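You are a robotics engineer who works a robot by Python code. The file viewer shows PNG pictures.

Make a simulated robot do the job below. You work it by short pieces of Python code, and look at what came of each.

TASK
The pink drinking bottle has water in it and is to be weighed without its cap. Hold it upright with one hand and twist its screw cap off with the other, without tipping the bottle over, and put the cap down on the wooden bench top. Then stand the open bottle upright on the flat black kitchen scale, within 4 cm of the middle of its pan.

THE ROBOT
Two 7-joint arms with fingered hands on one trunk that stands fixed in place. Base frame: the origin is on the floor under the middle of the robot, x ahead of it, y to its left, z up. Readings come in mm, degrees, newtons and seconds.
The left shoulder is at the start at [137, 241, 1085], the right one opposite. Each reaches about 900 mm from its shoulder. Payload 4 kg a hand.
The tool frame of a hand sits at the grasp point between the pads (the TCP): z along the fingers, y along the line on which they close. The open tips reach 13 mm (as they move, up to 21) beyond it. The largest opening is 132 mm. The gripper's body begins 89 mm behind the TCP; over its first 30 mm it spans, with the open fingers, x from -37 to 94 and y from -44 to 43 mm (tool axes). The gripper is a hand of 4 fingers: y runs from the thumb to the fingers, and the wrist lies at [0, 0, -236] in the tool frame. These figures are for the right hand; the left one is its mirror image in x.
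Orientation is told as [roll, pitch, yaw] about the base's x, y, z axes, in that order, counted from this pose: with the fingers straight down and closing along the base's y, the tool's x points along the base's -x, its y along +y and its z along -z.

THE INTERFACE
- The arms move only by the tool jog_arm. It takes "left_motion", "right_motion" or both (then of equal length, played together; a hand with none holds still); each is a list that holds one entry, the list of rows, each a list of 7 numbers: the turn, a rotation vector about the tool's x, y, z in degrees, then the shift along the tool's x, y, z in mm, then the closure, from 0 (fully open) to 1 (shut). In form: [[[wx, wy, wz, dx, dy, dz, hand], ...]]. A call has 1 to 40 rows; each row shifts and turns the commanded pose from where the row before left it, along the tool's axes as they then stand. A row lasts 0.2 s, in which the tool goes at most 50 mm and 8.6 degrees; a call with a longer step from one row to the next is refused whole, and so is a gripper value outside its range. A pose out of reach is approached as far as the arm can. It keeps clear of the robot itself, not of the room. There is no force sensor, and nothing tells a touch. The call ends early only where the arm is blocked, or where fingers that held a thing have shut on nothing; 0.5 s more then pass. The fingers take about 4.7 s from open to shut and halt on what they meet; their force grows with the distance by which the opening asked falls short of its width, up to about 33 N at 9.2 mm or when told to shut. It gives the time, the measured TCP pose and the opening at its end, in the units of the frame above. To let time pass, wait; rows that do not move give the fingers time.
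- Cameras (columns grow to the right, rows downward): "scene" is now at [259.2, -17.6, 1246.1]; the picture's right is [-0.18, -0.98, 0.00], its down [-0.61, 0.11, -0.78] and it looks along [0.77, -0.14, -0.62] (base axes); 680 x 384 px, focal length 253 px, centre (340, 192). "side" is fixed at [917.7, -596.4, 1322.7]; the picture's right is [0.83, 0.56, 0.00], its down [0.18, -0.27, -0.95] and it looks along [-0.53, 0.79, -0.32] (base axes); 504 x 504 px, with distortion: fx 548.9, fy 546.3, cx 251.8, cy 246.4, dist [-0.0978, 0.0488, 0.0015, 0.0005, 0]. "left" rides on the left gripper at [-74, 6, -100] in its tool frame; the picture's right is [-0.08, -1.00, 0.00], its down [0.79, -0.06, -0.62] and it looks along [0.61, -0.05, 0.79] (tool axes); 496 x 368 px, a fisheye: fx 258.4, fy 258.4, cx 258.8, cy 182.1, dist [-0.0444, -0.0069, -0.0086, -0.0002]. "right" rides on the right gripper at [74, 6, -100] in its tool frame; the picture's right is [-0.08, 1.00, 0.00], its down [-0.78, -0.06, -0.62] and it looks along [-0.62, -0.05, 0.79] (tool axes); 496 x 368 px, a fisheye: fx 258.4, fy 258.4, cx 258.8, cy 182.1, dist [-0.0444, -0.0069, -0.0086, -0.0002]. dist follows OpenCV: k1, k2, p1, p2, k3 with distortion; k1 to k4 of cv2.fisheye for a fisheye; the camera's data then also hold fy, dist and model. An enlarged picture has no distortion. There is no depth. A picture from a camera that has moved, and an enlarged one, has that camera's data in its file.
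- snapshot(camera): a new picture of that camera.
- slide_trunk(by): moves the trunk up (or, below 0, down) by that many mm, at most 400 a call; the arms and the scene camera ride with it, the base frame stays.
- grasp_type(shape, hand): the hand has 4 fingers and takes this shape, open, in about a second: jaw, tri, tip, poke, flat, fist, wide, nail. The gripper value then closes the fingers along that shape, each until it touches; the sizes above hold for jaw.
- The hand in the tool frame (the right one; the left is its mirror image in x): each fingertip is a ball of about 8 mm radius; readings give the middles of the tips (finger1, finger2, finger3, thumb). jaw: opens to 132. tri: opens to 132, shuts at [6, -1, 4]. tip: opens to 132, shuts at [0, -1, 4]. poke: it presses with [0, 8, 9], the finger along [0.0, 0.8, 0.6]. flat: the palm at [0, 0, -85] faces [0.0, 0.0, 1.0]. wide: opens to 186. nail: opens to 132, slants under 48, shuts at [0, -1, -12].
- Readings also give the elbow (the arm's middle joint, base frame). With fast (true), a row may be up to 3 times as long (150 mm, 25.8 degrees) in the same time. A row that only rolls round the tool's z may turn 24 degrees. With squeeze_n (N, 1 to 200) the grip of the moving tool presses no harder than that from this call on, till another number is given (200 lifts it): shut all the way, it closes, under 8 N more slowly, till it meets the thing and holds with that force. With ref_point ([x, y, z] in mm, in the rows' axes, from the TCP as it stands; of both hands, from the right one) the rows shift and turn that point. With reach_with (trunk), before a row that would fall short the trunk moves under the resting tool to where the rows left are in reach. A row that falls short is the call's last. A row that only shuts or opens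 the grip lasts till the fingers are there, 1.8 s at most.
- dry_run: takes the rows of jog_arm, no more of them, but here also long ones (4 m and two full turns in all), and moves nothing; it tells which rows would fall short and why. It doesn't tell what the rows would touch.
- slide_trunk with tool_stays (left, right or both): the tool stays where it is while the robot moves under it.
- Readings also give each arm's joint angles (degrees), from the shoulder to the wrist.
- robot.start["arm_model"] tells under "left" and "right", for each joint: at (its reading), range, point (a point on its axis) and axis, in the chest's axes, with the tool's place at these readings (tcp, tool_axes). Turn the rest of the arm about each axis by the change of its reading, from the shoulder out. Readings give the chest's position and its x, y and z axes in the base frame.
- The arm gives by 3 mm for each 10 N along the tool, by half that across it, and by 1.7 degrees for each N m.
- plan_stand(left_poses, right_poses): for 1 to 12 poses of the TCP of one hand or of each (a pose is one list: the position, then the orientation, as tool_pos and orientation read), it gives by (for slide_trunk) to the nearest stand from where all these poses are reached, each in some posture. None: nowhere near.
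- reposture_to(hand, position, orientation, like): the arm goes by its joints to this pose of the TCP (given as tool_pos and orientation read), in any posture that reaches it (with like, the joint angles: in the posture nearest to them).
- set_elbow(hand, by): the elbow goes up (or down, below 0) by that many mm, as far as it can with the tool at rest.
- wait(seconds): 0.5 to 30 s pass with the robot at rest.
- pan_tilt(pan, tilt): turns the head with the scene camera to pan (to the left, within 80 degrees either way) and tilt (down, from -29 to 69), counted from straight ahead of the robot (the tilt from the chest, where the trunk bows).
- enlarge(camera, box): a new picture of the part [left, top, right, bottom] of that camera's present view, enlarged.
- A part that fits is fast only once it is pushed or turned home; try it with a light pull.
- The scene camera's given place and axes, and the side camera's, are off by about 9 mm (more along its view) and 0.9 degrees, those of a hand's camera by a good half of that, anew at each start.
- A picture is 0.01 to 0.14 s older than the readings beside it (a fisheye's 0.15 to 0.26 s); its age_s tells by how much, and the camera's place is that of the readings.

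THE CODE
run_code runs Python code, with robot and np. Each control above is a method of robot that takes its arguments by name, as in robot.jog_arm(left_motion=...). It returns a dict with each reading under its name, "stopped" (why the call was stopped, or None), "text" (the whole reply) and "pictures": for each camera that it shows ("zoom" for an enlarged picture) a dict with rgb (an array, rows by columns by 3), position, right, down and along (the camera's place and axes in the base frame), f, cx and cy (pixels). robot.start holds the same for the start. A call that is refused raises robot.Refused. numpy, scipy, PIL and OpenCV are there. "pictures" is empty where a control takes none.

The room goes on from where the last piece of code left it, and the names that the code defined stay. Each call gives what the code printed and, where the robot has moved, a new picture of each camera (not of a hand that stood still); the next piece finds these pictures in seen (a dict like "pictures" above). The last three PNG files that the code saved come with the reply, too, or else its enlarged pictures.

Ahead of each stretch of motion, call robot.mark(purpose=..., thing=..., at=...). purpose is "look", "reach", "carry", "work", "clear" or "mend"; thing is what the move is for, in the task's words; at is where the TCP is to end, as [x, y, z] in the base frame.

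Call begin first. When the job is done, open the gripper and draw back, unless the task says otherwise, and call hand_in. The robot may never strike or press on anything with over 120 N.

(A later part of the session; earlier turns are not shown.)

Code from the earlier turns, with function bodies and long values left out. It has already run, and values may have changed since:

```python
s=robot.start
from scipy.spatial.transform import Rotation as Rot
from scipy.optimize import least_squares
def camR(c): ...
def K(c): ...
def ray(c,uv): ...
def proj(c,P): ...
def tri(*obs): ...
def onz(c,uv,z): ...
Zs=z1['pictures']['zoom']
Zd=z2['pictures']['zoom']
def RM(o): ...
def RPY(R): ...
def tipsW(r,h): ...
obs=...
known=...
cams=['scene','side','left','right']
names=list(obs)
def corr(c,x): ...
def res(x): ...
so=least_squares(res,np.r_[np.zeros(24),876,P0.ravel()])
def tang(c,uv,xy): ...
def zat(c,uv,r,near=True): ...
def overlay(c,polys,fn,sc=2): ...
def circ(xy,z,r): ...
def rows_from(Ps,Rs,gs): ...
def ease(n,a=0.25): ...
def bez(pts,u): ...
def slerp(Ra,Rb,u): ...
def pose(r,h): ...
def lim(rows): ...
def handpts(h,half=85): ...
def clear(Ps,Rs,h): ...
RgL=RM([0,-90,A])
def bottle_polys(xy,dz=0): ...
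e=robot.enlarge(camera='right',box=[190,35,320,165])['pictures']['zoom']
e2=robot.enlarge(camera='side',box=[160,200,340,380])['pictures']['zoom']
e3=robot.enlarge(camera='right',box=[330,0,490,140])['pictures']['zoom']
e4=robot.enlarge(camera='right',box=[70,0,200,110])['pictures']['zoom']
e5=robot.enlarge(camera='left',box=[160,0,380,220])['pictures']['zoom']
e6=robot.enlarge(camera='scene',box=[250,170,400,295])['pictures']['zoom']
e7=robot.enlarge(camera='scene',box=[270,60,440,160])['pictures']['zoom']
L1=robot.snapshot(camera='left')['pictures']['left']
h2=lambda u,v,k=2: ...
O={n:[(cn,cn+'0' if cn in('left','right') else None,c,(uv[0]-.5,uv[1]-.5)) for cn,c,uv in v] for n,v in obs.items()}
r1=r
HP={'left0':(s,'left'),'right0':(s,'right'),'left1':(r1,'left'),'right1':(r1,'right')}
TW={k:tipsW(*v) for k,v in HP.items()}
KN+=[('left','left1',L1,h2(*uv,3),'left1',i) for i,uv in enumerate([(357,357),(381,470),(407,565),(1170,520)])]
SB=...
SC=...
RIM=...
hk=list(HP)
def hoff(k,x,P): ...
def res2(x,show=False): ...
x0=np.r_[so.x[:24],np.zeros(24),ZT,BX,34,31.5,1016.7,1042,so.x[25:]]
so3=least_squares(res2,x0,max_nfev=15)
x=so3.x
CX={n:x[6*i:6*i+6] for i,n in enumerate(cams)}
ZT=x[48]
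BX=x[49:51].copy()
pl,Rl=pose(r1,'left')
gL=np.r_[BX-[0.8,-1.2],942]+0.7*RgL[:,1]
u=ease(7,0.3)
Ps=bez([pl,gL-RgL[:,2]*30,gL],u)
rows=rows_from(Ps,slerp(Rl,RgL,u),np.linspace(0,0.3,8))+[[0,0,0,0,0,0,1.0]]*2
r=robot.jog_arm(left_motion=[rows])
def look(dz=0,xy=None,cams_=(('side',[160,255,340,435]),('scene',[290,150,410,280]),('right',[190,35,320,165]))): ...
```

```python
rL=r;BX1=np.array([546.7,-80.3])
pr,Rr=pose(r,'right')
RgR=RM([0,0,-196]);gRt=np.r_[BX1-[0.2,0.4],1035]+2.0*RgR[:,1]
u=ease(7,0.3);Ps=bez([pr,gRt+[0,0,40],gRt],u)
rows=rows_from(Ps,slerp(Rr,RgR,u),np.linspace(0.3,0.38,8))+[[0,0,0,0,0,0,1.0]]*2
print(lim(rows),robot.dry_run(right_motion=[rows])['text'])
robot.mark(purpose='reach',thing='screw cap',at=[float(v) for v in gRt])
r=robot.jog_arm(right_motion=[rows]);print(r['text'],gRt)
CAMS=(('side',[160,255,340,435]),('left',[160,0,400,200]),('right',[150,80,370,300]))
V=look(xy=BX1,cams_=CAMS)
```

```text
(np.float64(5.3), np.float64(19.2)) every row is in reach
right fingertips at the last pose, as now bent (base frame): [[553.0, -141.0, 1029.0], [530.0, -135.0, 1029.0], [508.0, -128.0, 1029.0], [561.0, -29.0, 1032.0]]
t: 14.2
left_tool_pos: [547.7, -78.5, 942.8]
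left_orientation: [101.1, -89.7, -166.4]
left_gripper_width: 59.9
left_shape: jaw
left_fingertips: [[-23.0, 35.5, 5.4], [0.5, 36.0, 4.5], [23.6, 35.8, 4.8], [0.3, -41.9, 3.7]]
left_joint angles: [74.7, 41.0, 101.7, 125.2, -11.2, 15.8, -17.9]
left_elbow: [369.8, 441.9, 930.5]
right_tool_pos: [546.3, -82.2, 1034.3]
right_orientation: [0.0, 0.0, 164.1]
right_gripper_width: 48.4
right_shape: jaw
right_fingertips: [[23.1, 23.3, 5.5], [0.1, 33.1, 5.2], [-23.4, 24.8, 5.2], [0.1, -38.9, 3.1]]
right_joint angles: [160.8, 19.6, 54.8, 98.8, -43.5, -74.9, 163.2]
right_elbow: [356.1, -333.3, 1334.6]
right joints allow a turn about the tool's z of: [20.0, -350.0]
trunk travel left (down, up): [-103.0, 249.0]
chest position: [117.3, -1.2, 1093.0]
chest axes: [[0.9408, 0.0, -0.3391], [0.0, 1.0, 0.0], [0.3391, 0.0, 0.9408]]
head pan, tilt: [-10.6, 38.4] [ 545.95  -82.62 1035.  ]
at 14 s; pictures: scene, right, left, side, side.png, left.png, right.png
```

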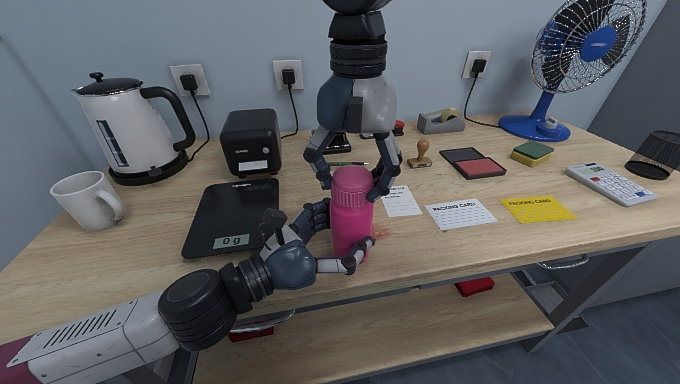

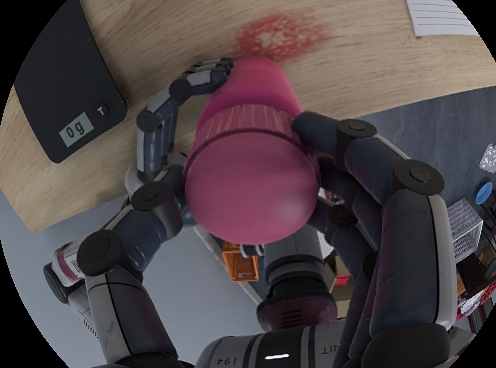

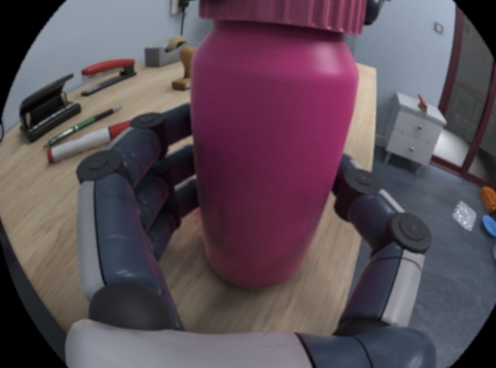

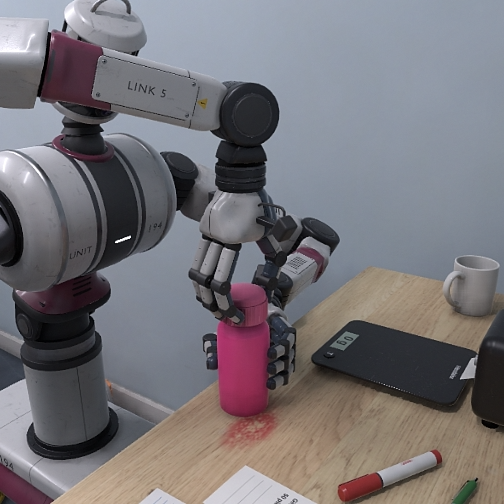

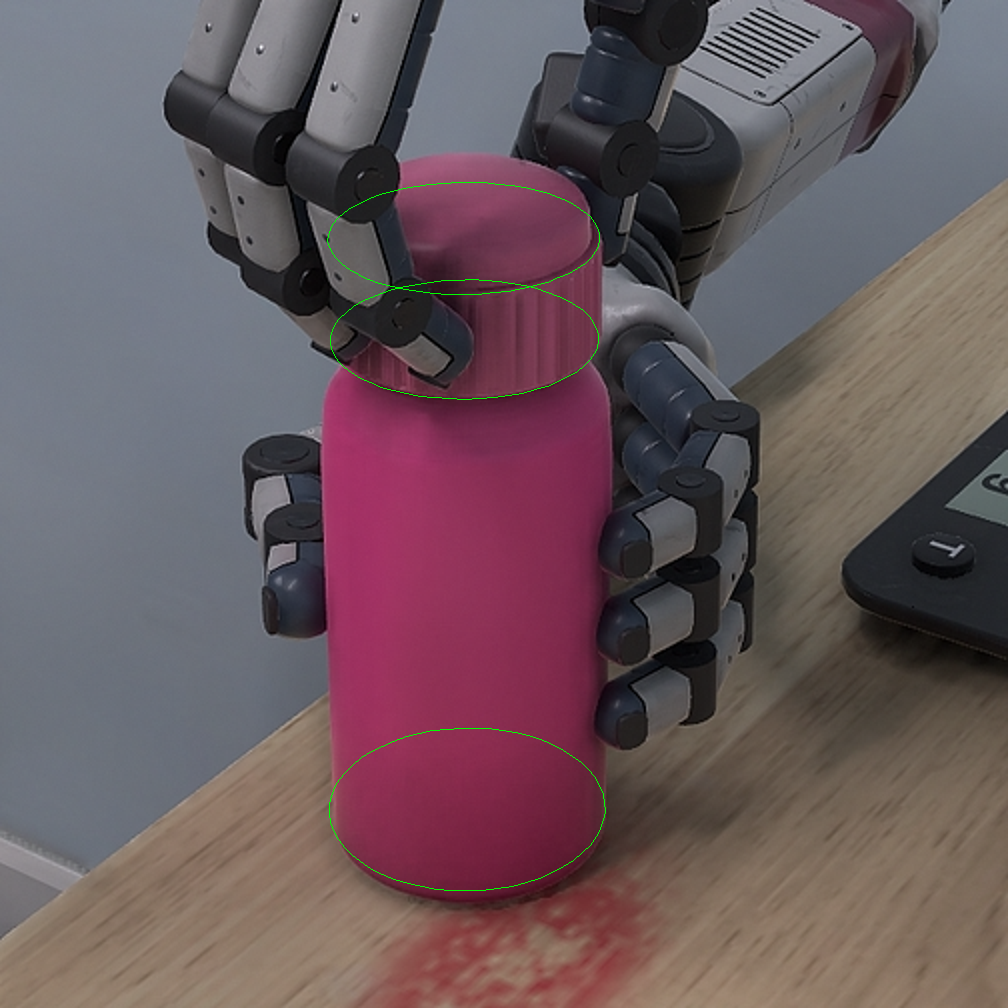

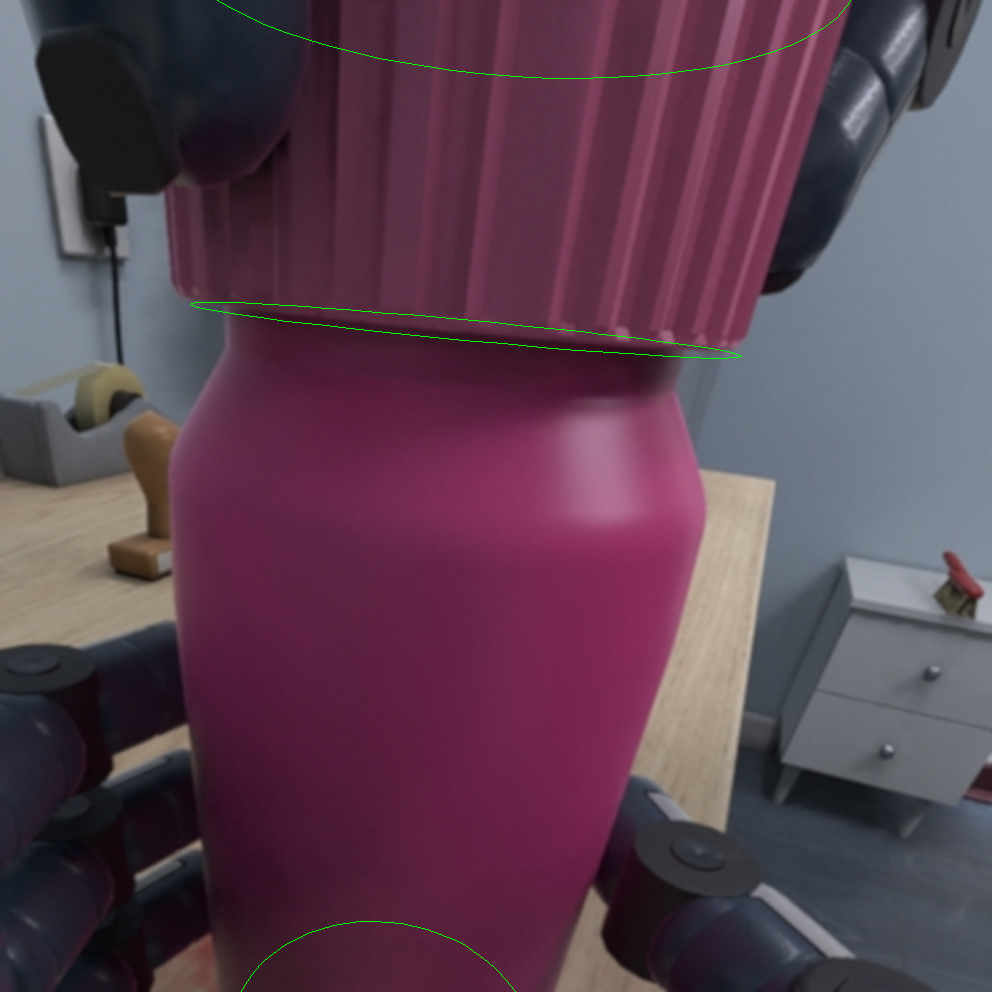

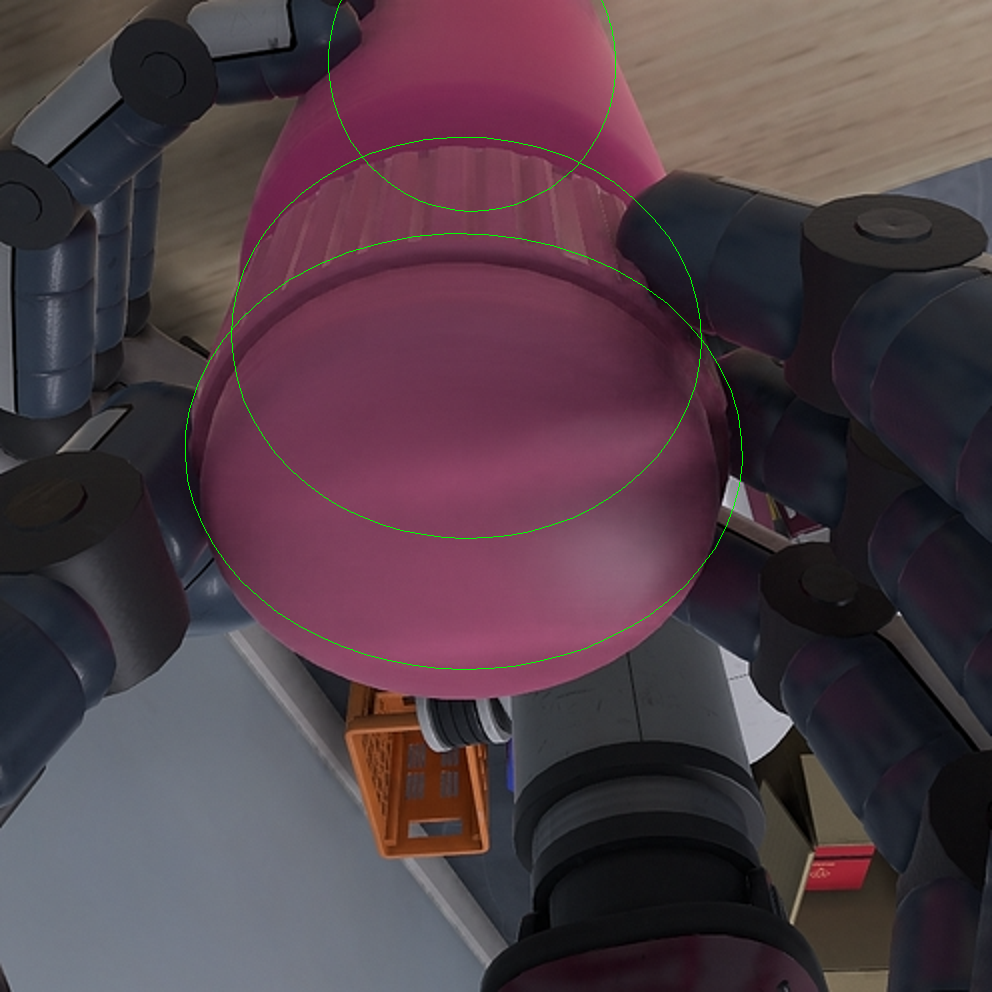

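```python
rG=r;V0=V
robot.mark(purpose='work',thing='screw cap',at=[547.,-80.,1037.])
REF=[-0.7,-2.9,0.]
angs=[3,5,7]+[8.5]*12
r=robot.jog_arm(right_motion=[[[0,0,-a,0,0,-a*3/360,1.0] for a in angs]],ref_point=REF);print(r['text'])
V=look(xy=BX1,cams_=CAMS)
```

```text
t: 17.6
left_tool_pos: [547.6, -78.5, 943.0]
left_orientation: [111.2, -89.8, -176.4]
left_gripper_width: 59.9
left_shape: jaw
left_fingertips: [[-23.0, 35.5, 5.4], [0.5, 36.0, 4.5], [22.6, 34.3, 6.1], [-0.4, -43.2, 3.1]]
left_joint angles: [74.9, 41.0, 101.7, 125.3, -11.1, 16.0, -17.9]
left_elbow: [369.8, 441.9, 930.5]
right_tool_pos: [549.9, -78.9, 1035.7]
right_orientation: [0.1, -0.1, -79.2]
right_gripper_width: 48.3
right_shape: jaw
right_fingertips: [[23.1, 23.3, 5.5], [0.1, 33.1, 5.2], [-24.5, 24.9, 6.3], [0.1, -38.9, 3.1]]
right_joint angles: [145.6, 25.5, 75.5, 98.1, -58.4, -88.0, 57.1]
right_elbow: [405.0, -361.2, 1267.2]
right joints allow a turn about the tool's z of: [130.0, -240.0]
trunk travel left (down, up): [-103.0, 249.0]
chest position: [117.8, -1.2, 1092.3]
chest axes: [[0.94, 0.0, -0.3411], [0.0, 1.0, 0.0], [0.3411, 0.0, 0.94]]
head pan, tilt: [-10.6, 38.4]
at 18 s; pictures: scene, right, left, side, side.png, left.png, right.png
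```

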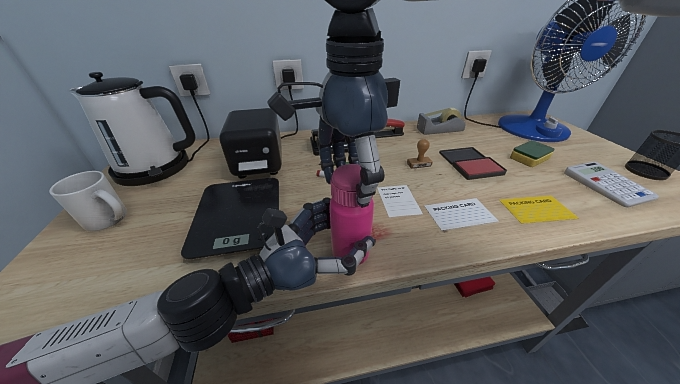

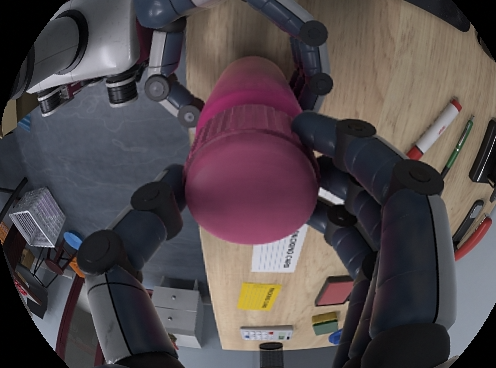

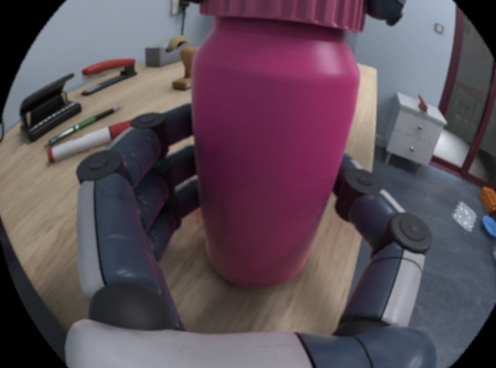

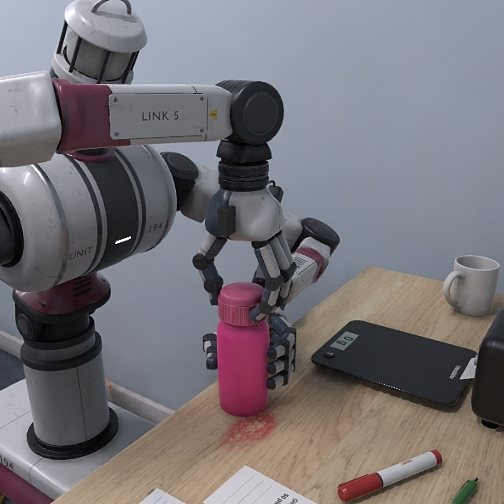

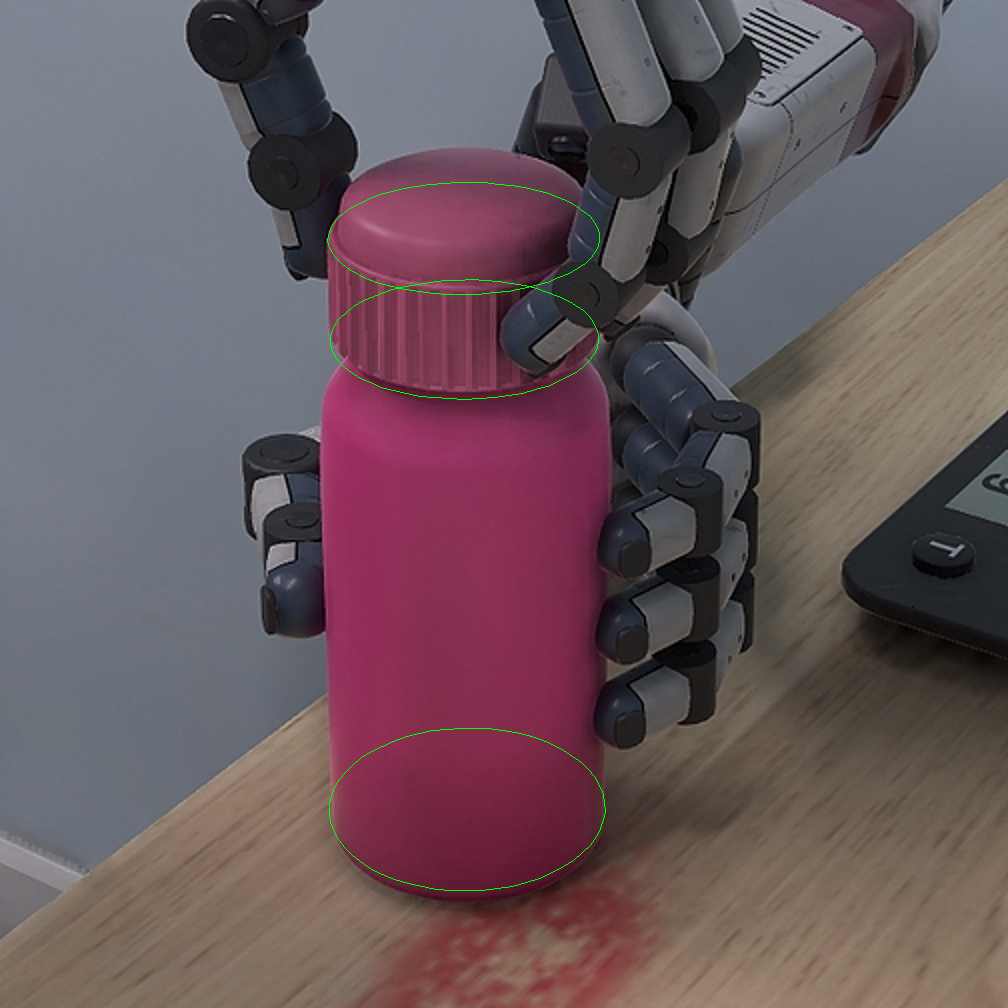

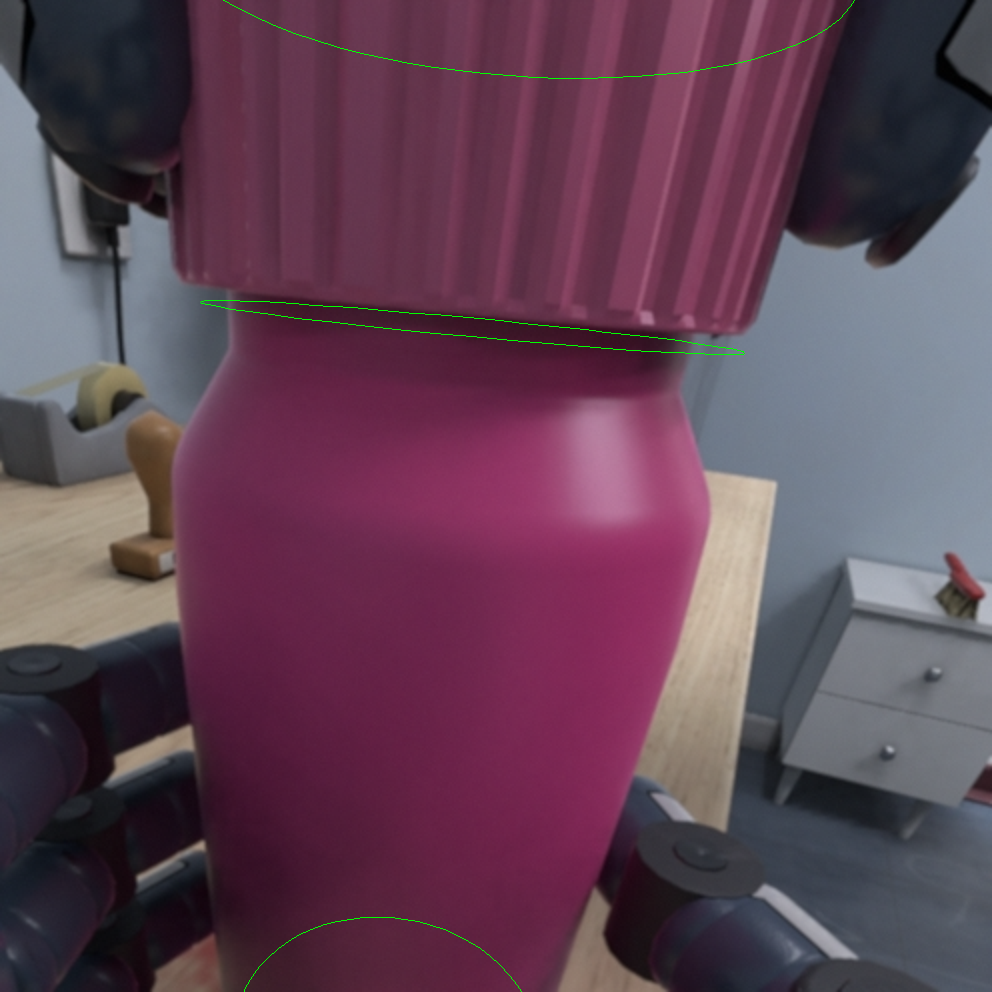

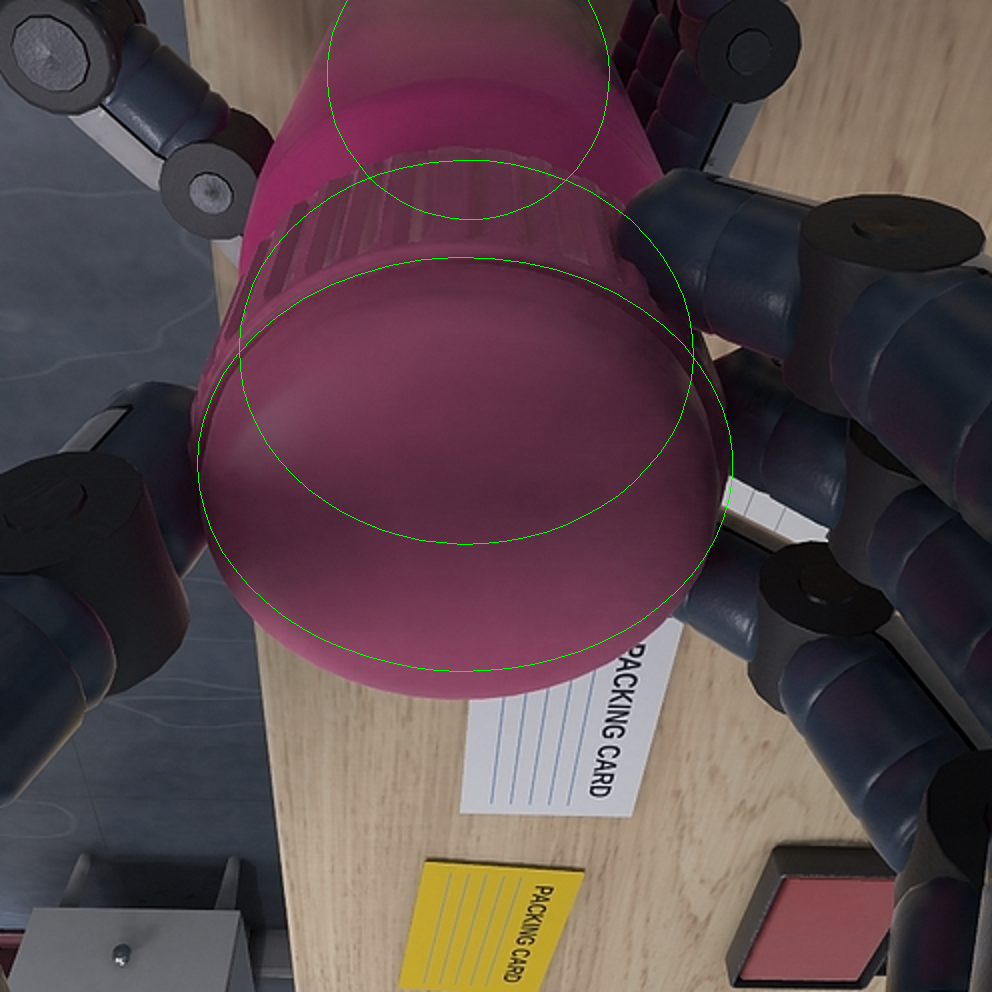

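```python
angs=[5]+[8.5]*25+[5]
rows=[[0,0,-a,0,0,-a*5/360,1.0] for a in angs]
d=robot.dry_run(right_motion=[rows],ref_point=REF)['text'];print(d)
if d.startswith('every'):
    r=robot.jog_arm(right_motion=[rows],ref_point=REF);print(r['text'])
    V=look(xy=BX1,cams_=CAMS)
```

```text
every row is in reach
right fingertips at the last pose, as now bent (base frame): [[549.0, -115.0, 1033.0], [525.0, -109.0, 1033.0], [511.0, -89.0, 1032.0], [568.0, -51.0, 1036.0]]
t: 23.3
left_tool_pos: [547.4, -78.6, 943.0]
left_orientation: [103.2, -89.8, -168.5]
left_gripper_width: 59.9
left_shape: jaw
left_fingertips: [[-23.0, 35.5, 5.4], [0.5, 36.0, 4.5], [22.6, 34.3, 6.1], [-0.4, -43.2, 3.1]]
left_joint angles: [75.2, 41.1, 101.6, 125.4, -11.0, 16.0, -17.9]
left_elbow: [372.0, 446.9, 931.7]
right_tool_pos: [543.8, -81.9, 1039.8]
right_orientation: [-0.1, -0.1, 143.5]
right_gripper_width: 48.3
right_shape: jaw
right_fingertips: [[23.1, 23.3, 5.5], [0.1, 33.1, 5.2], [-24.5, 24.9, 6.3], [0.1, -38.9, 3.1]]
right_joint angles: [132.7, 27.4, 93.2, 98.8, -67.7, -99.9, -159.6]
right_elbow: [432.2, -370.3, 1207.5]
right joints allow a turn about the tool's z of: [350.0, -10.0]
trunk travel left (down, up): [-103.0, 249.0]
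chest position: [119.9, 1.0, 1091.2]
chest axes: [[0.9394, 0.0, -0.3427], [0.0, 1.0, 0.0], [0.3427, 0.0, 0.9394]]
head pan, tilt: [-10.6, 38.4]
at 23 s; pictures: scene, right, left, side, side.png, left.png, right.png
```

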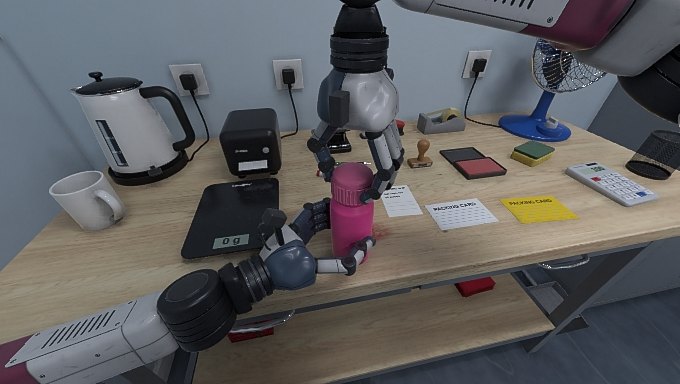

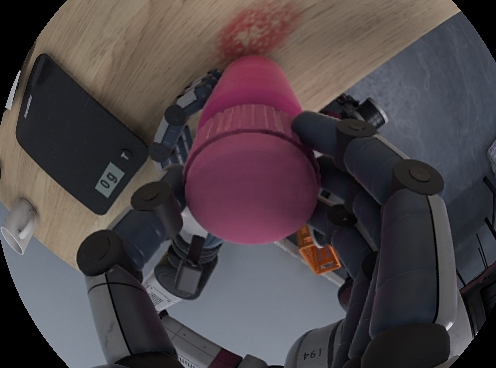

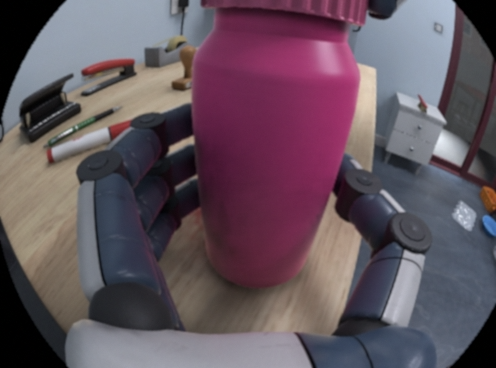

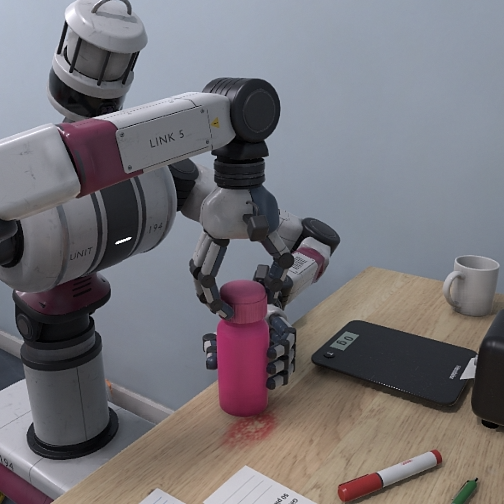

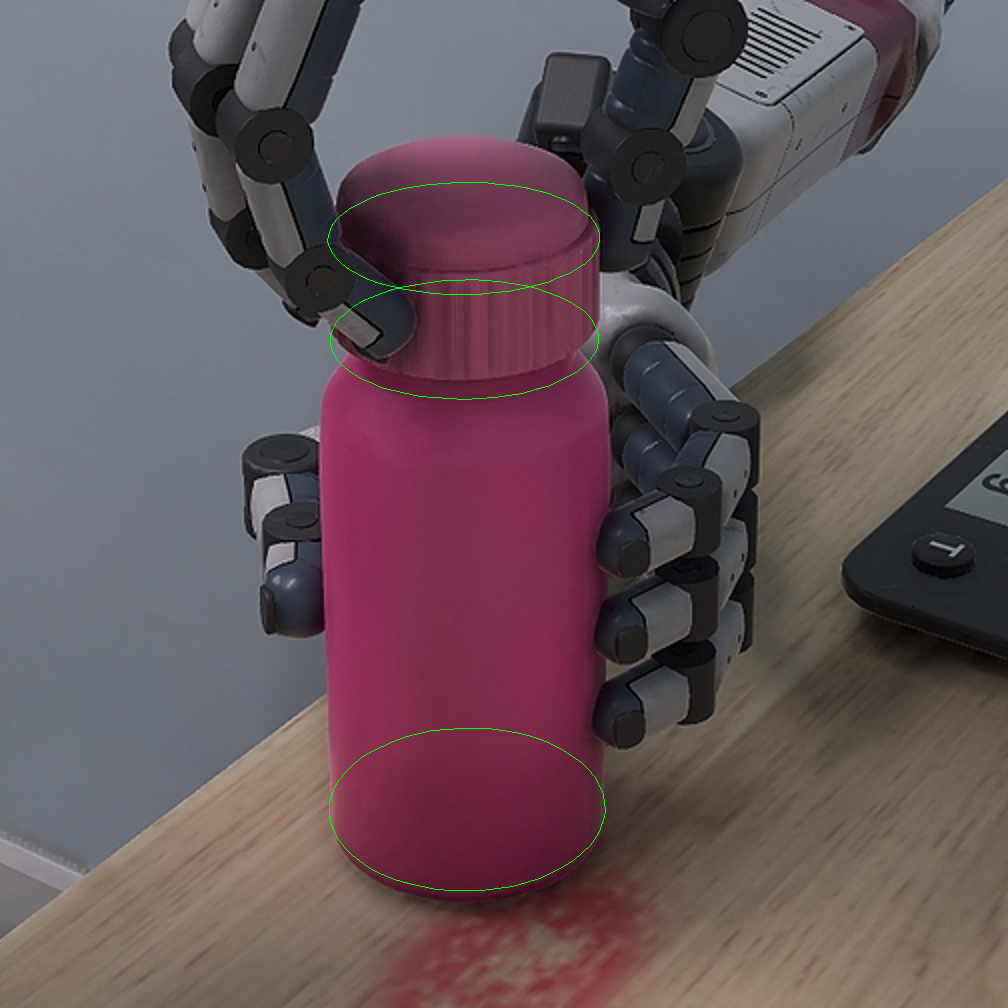

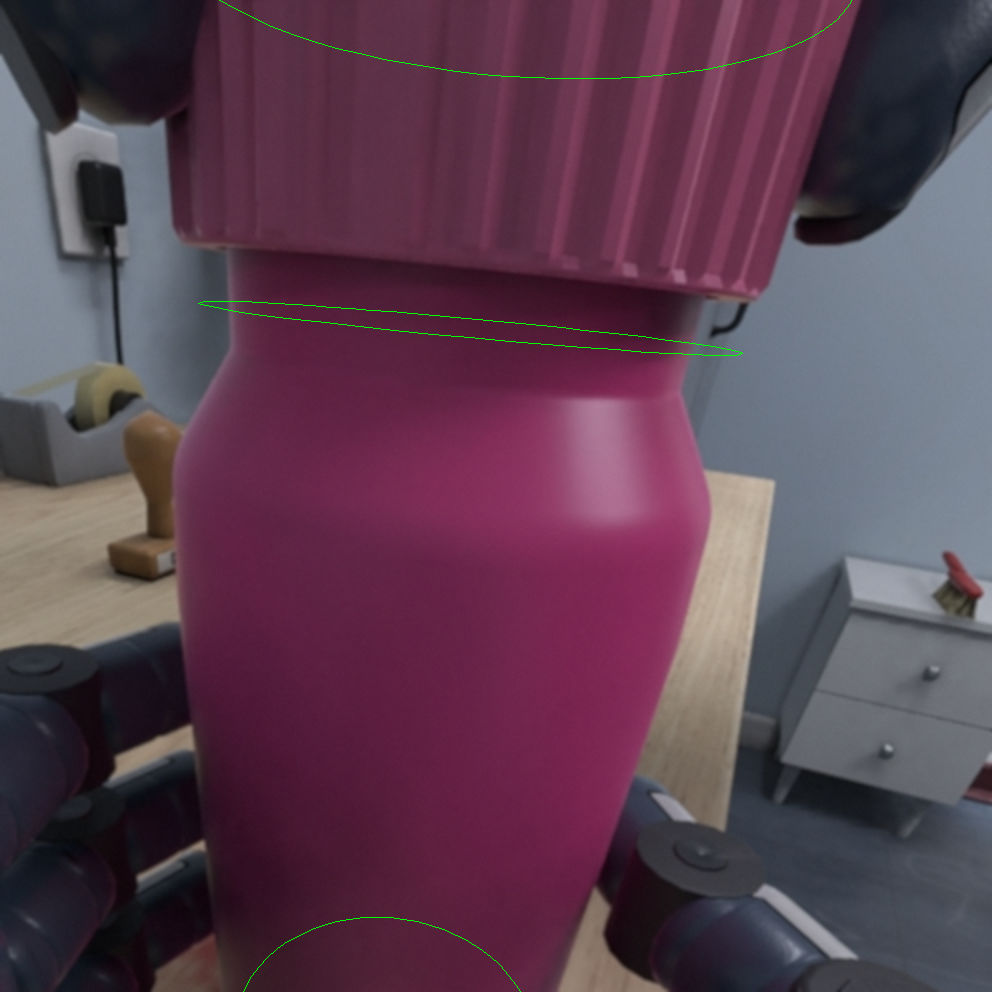

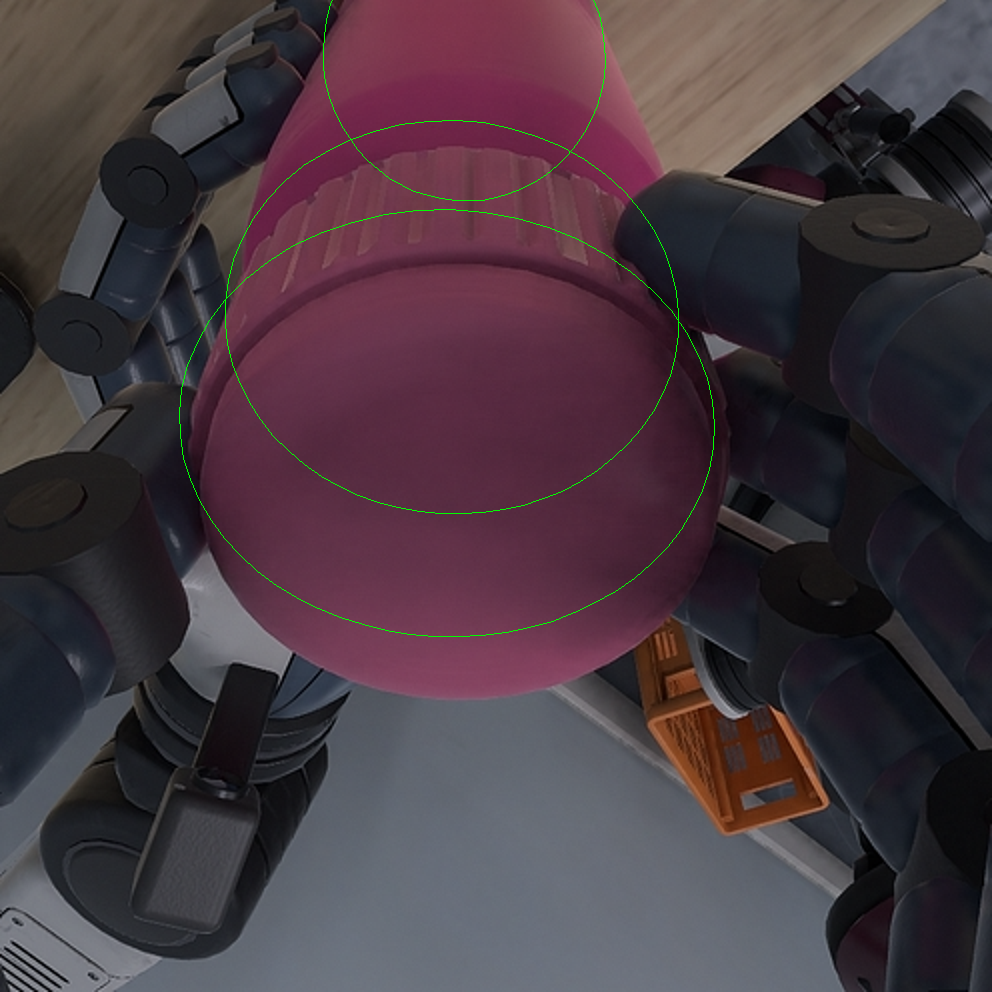

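```python
r=robot.jog_arm(right_motion=[[[0,0,0,0,0,-2,1.0]]*2]);print(r['text'])
V=look(xy=BX1,cams_=CAMS[:2])
```

```text
t: 23.9
left_tool_pos: [547.4, -78.7, 943.0]
left_orientation: [106.9, -89.8, -172.2]
left_gripper_width: 59.9
left_shape: jaw
left_fingertips: [[-23.0, 35.5, 5.4], [0.5, 36.0, 4.5], [22.6, 34.3, 6.1], [-0.4, -43.2, 3.1]]
left_joint angles: [75.1, 41.0, 101.6, 125.4, -11.0, 16.0, -17.9]
left_elbow: [372.0, 446.9, 931.7]
right_tool_pos: [544.7, -82.5, 1041.5]
right_orientation: [-0.1, -0.1, 143.3]
right_gripper_width: 48.3
right_shape: jaw
right_fingertips: [[23.1, 23.3, 5.5], [0.1, 33.1, 5.2], [-24.5, 24.9, 6.3], [0.1, -38.9, 3.1]]
right_joint angles: [133.1, 27.3, 93.3, 98.3, -67.4, -100.2, -159.7]
right_elbow: [426.9, -374.7, 1211.9]
right joints allow a turn about the tool's z of: [350.0, -10.0]
trunk travel left (down, up): [-103.0, 249.0]
chest position: [119.9, 1.0, 1091.2]
chest axes: [[0.9395, 0.0, -0.3427], [0.0, 1.0, 0.0], [0.3427, 0.0, 0.9395]]
head pan, tilt: [-10.6, 38.4]
at 24 s; pictures: scene, right, left, side, side.png, left.png
```

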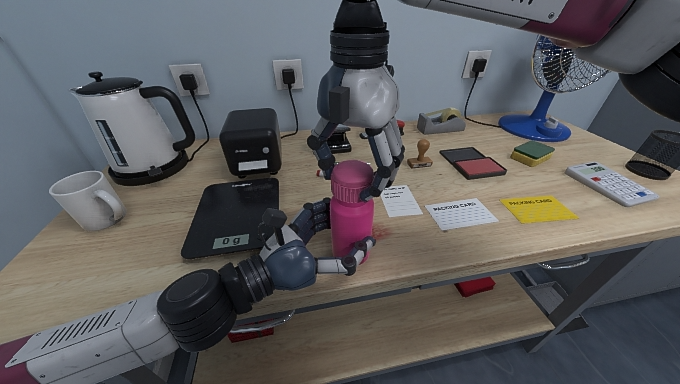

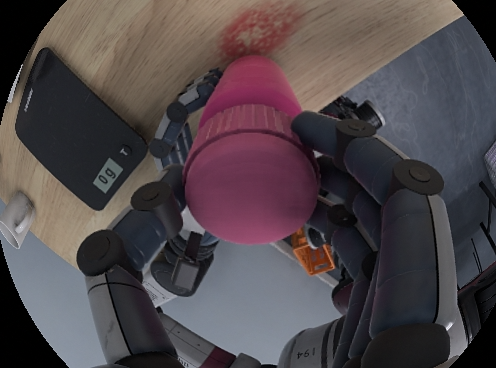

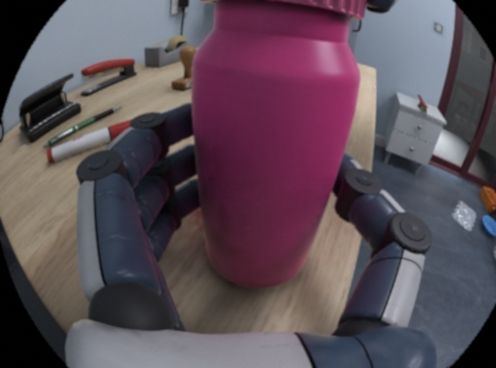

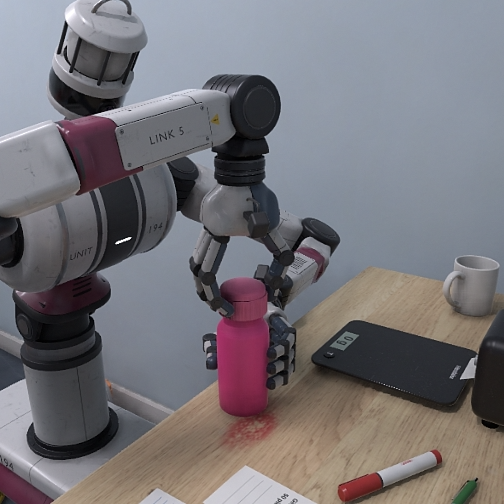

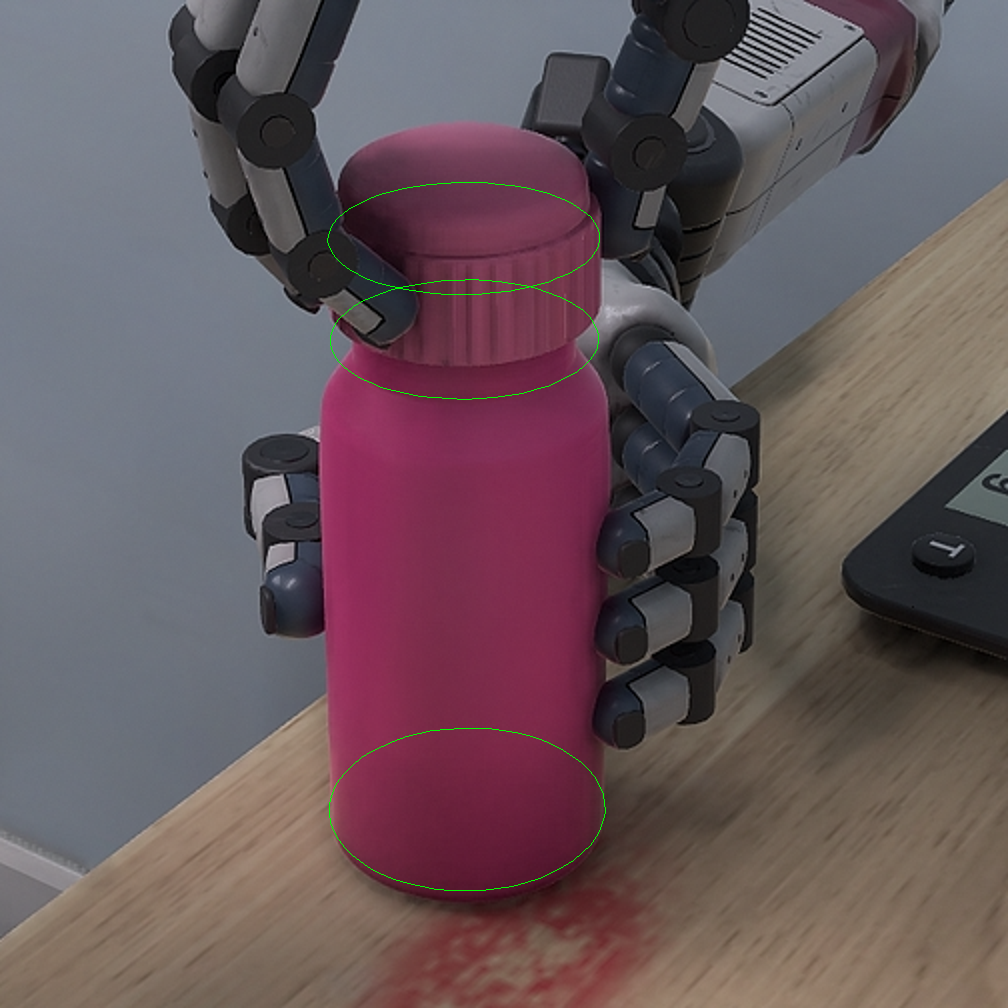

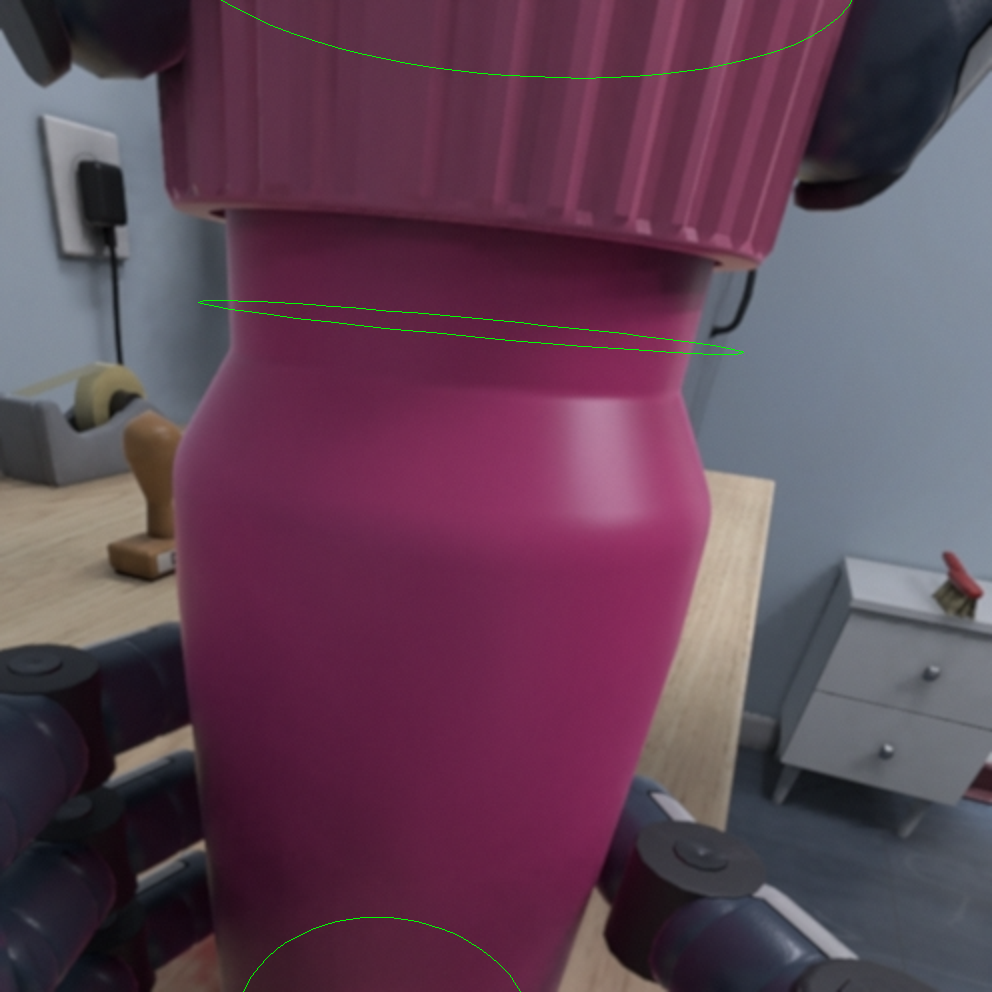

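```python
pr,Rr=pose(r,'right');Rr=RM([0,0,143.5]);pr[2]=1043
capT=np.array([542,-207,900.5])
up=[pr+[0,0,h] for h in (0,4,11,20,31)]
u=np.cumsum([.07,.085,.095,.1,.1,.1,.1,.095,.085,.07,.05,.033,.017]);u/=u[-1]
arc=bez([up[-1],up[-1]+[0,0,55],np.r_[capT[:2],1140],np.r_[capT[:2],1000],capT+[0,0,7]],u)
Ps=np.r_[up,arc];Rs=np.r_[[Rr]*5,slerp(Rr,RM([0,0,95]),u)]
rows=rows_from(Ps,Rs,1.0);print(np.c_[Ps,np.linalg.norm(Ps[:,:2]-BX1,axis=1)].round(0),lim(rows))
d=robot.dry_run(right_motion=[rows])['text'];print(d)
if d.startswith('every'):
    robot.mark(purpose='carry',thing='screw cap',at=[float(v) for v in capT])
    r=robot.jog_arm(right_motion=[rows]);print(r['text'])
    cmdR=(Ps[-1],Rs[-1])
    p,R=pose(r,'right');cxy=(p+R@REF)[:2]
    for cn,b in (('side',[105,385,225,504]),('scene',[385,205,465,275])):
        c=corr(robot.enlarge(camera=cn,box=b)['pictures']['zoom'],CX[cn]);V[cn]=c
        overlay(c,[circ(cxy,ZT,31.3)],cn+'.png')
    c=corr(robot.enlarge(camera='left',box=[100,0,400,300])['pictures']['zoom'],CX['left']);overlay(c,[],'left.png')
```

```text
[[ 545.  -82. 1043.    3.]
 [ 545.  -82. 1047.    3.]
 [ 545.  -82. 1054.    3.]
 [ 545.  -82. 1063.    3.]
 [ 545.  -82. 1074.    3.]
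 [ 545.  -86. 1088.    6.]
 [ 544.  -97. 1100.   17.]
 [ 544. -115. 1107.   35.]
 [ 544. -137. 1105.   57.]
 [ 543. -158. 1093.   78.]
 [ 543. -177. 1072.   97.]
 [ 542. -191. 1042.  111.]
 [ 542. -200. 1009.  120.]
 [ 542. -205.  975.  125.]
 [ 542. -207.  947.  126.]
 [ 542. -207.  927.  127.]
 [ 542. -207.  914.  127.]
 [ 542. -207.  908.  127.]] (np.float64(4.9), np.float64(35.1))
every row is in reach
right fingertips at the last pose, as now bent (base frame): [[520.0, -232.0, 902.0], [509.0, -209.0, 902.0], [515.0, -186.0, 901.0], [581.0, -203.0, 904.0]]
t: 27.6
left_tool_pos: [547.3, -78.7, 943.0]
left_orientation: [104.9, -89.9, -170.0]
left_gripper_width: 59.9
left_shape: jaw
left_fingertips: [[-23.0, 35.5, 5.4], [0.5, 36.0, 4.5], [22.6, 34.3, 6.1], [-0.4, -43.2, 3.1]]
left_joint angles: [75.0, 41.0, 101.6, 125.3, -11.1, 15.9, -17.9]
left_elbow: [368.6, 443.2, 927.3]
right_tool_pos: [542.2, -207.6, 906.1]
right_orientation: [0.1, 0.1, 94.9]
right_gripper_width: 48.3
right_shape: jaw
right_fingertips: [[23.1, 23.3, 5.5], [0.1, 33.1, 5.2], [-24.5, 24.9, 6.3], [0.1, -38.9, 3.1]]
right_joint angles: [129.4, 48.3, 76.0, 114.2, -78.0, -85.6, -121.0]
right_elbow: [378.1, -476.3, 1161.7]
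right joints allow a turn about the tool's z of: [330.0, -50.0]
trunk travel left (down, up): [-103.0, 249.0]
chest position: [119.3, -0.2, 1091.7]
chest axes: [[0.9401, 0.0, -0.3409], [0.0, 1.0, 0.0], [0.3409, 0.0, 0.9401]]
head pan, tilt: [-10.6, 38.4]
at 28 s; pictures: scene, right, side, side.png, scene.png, left.png
```

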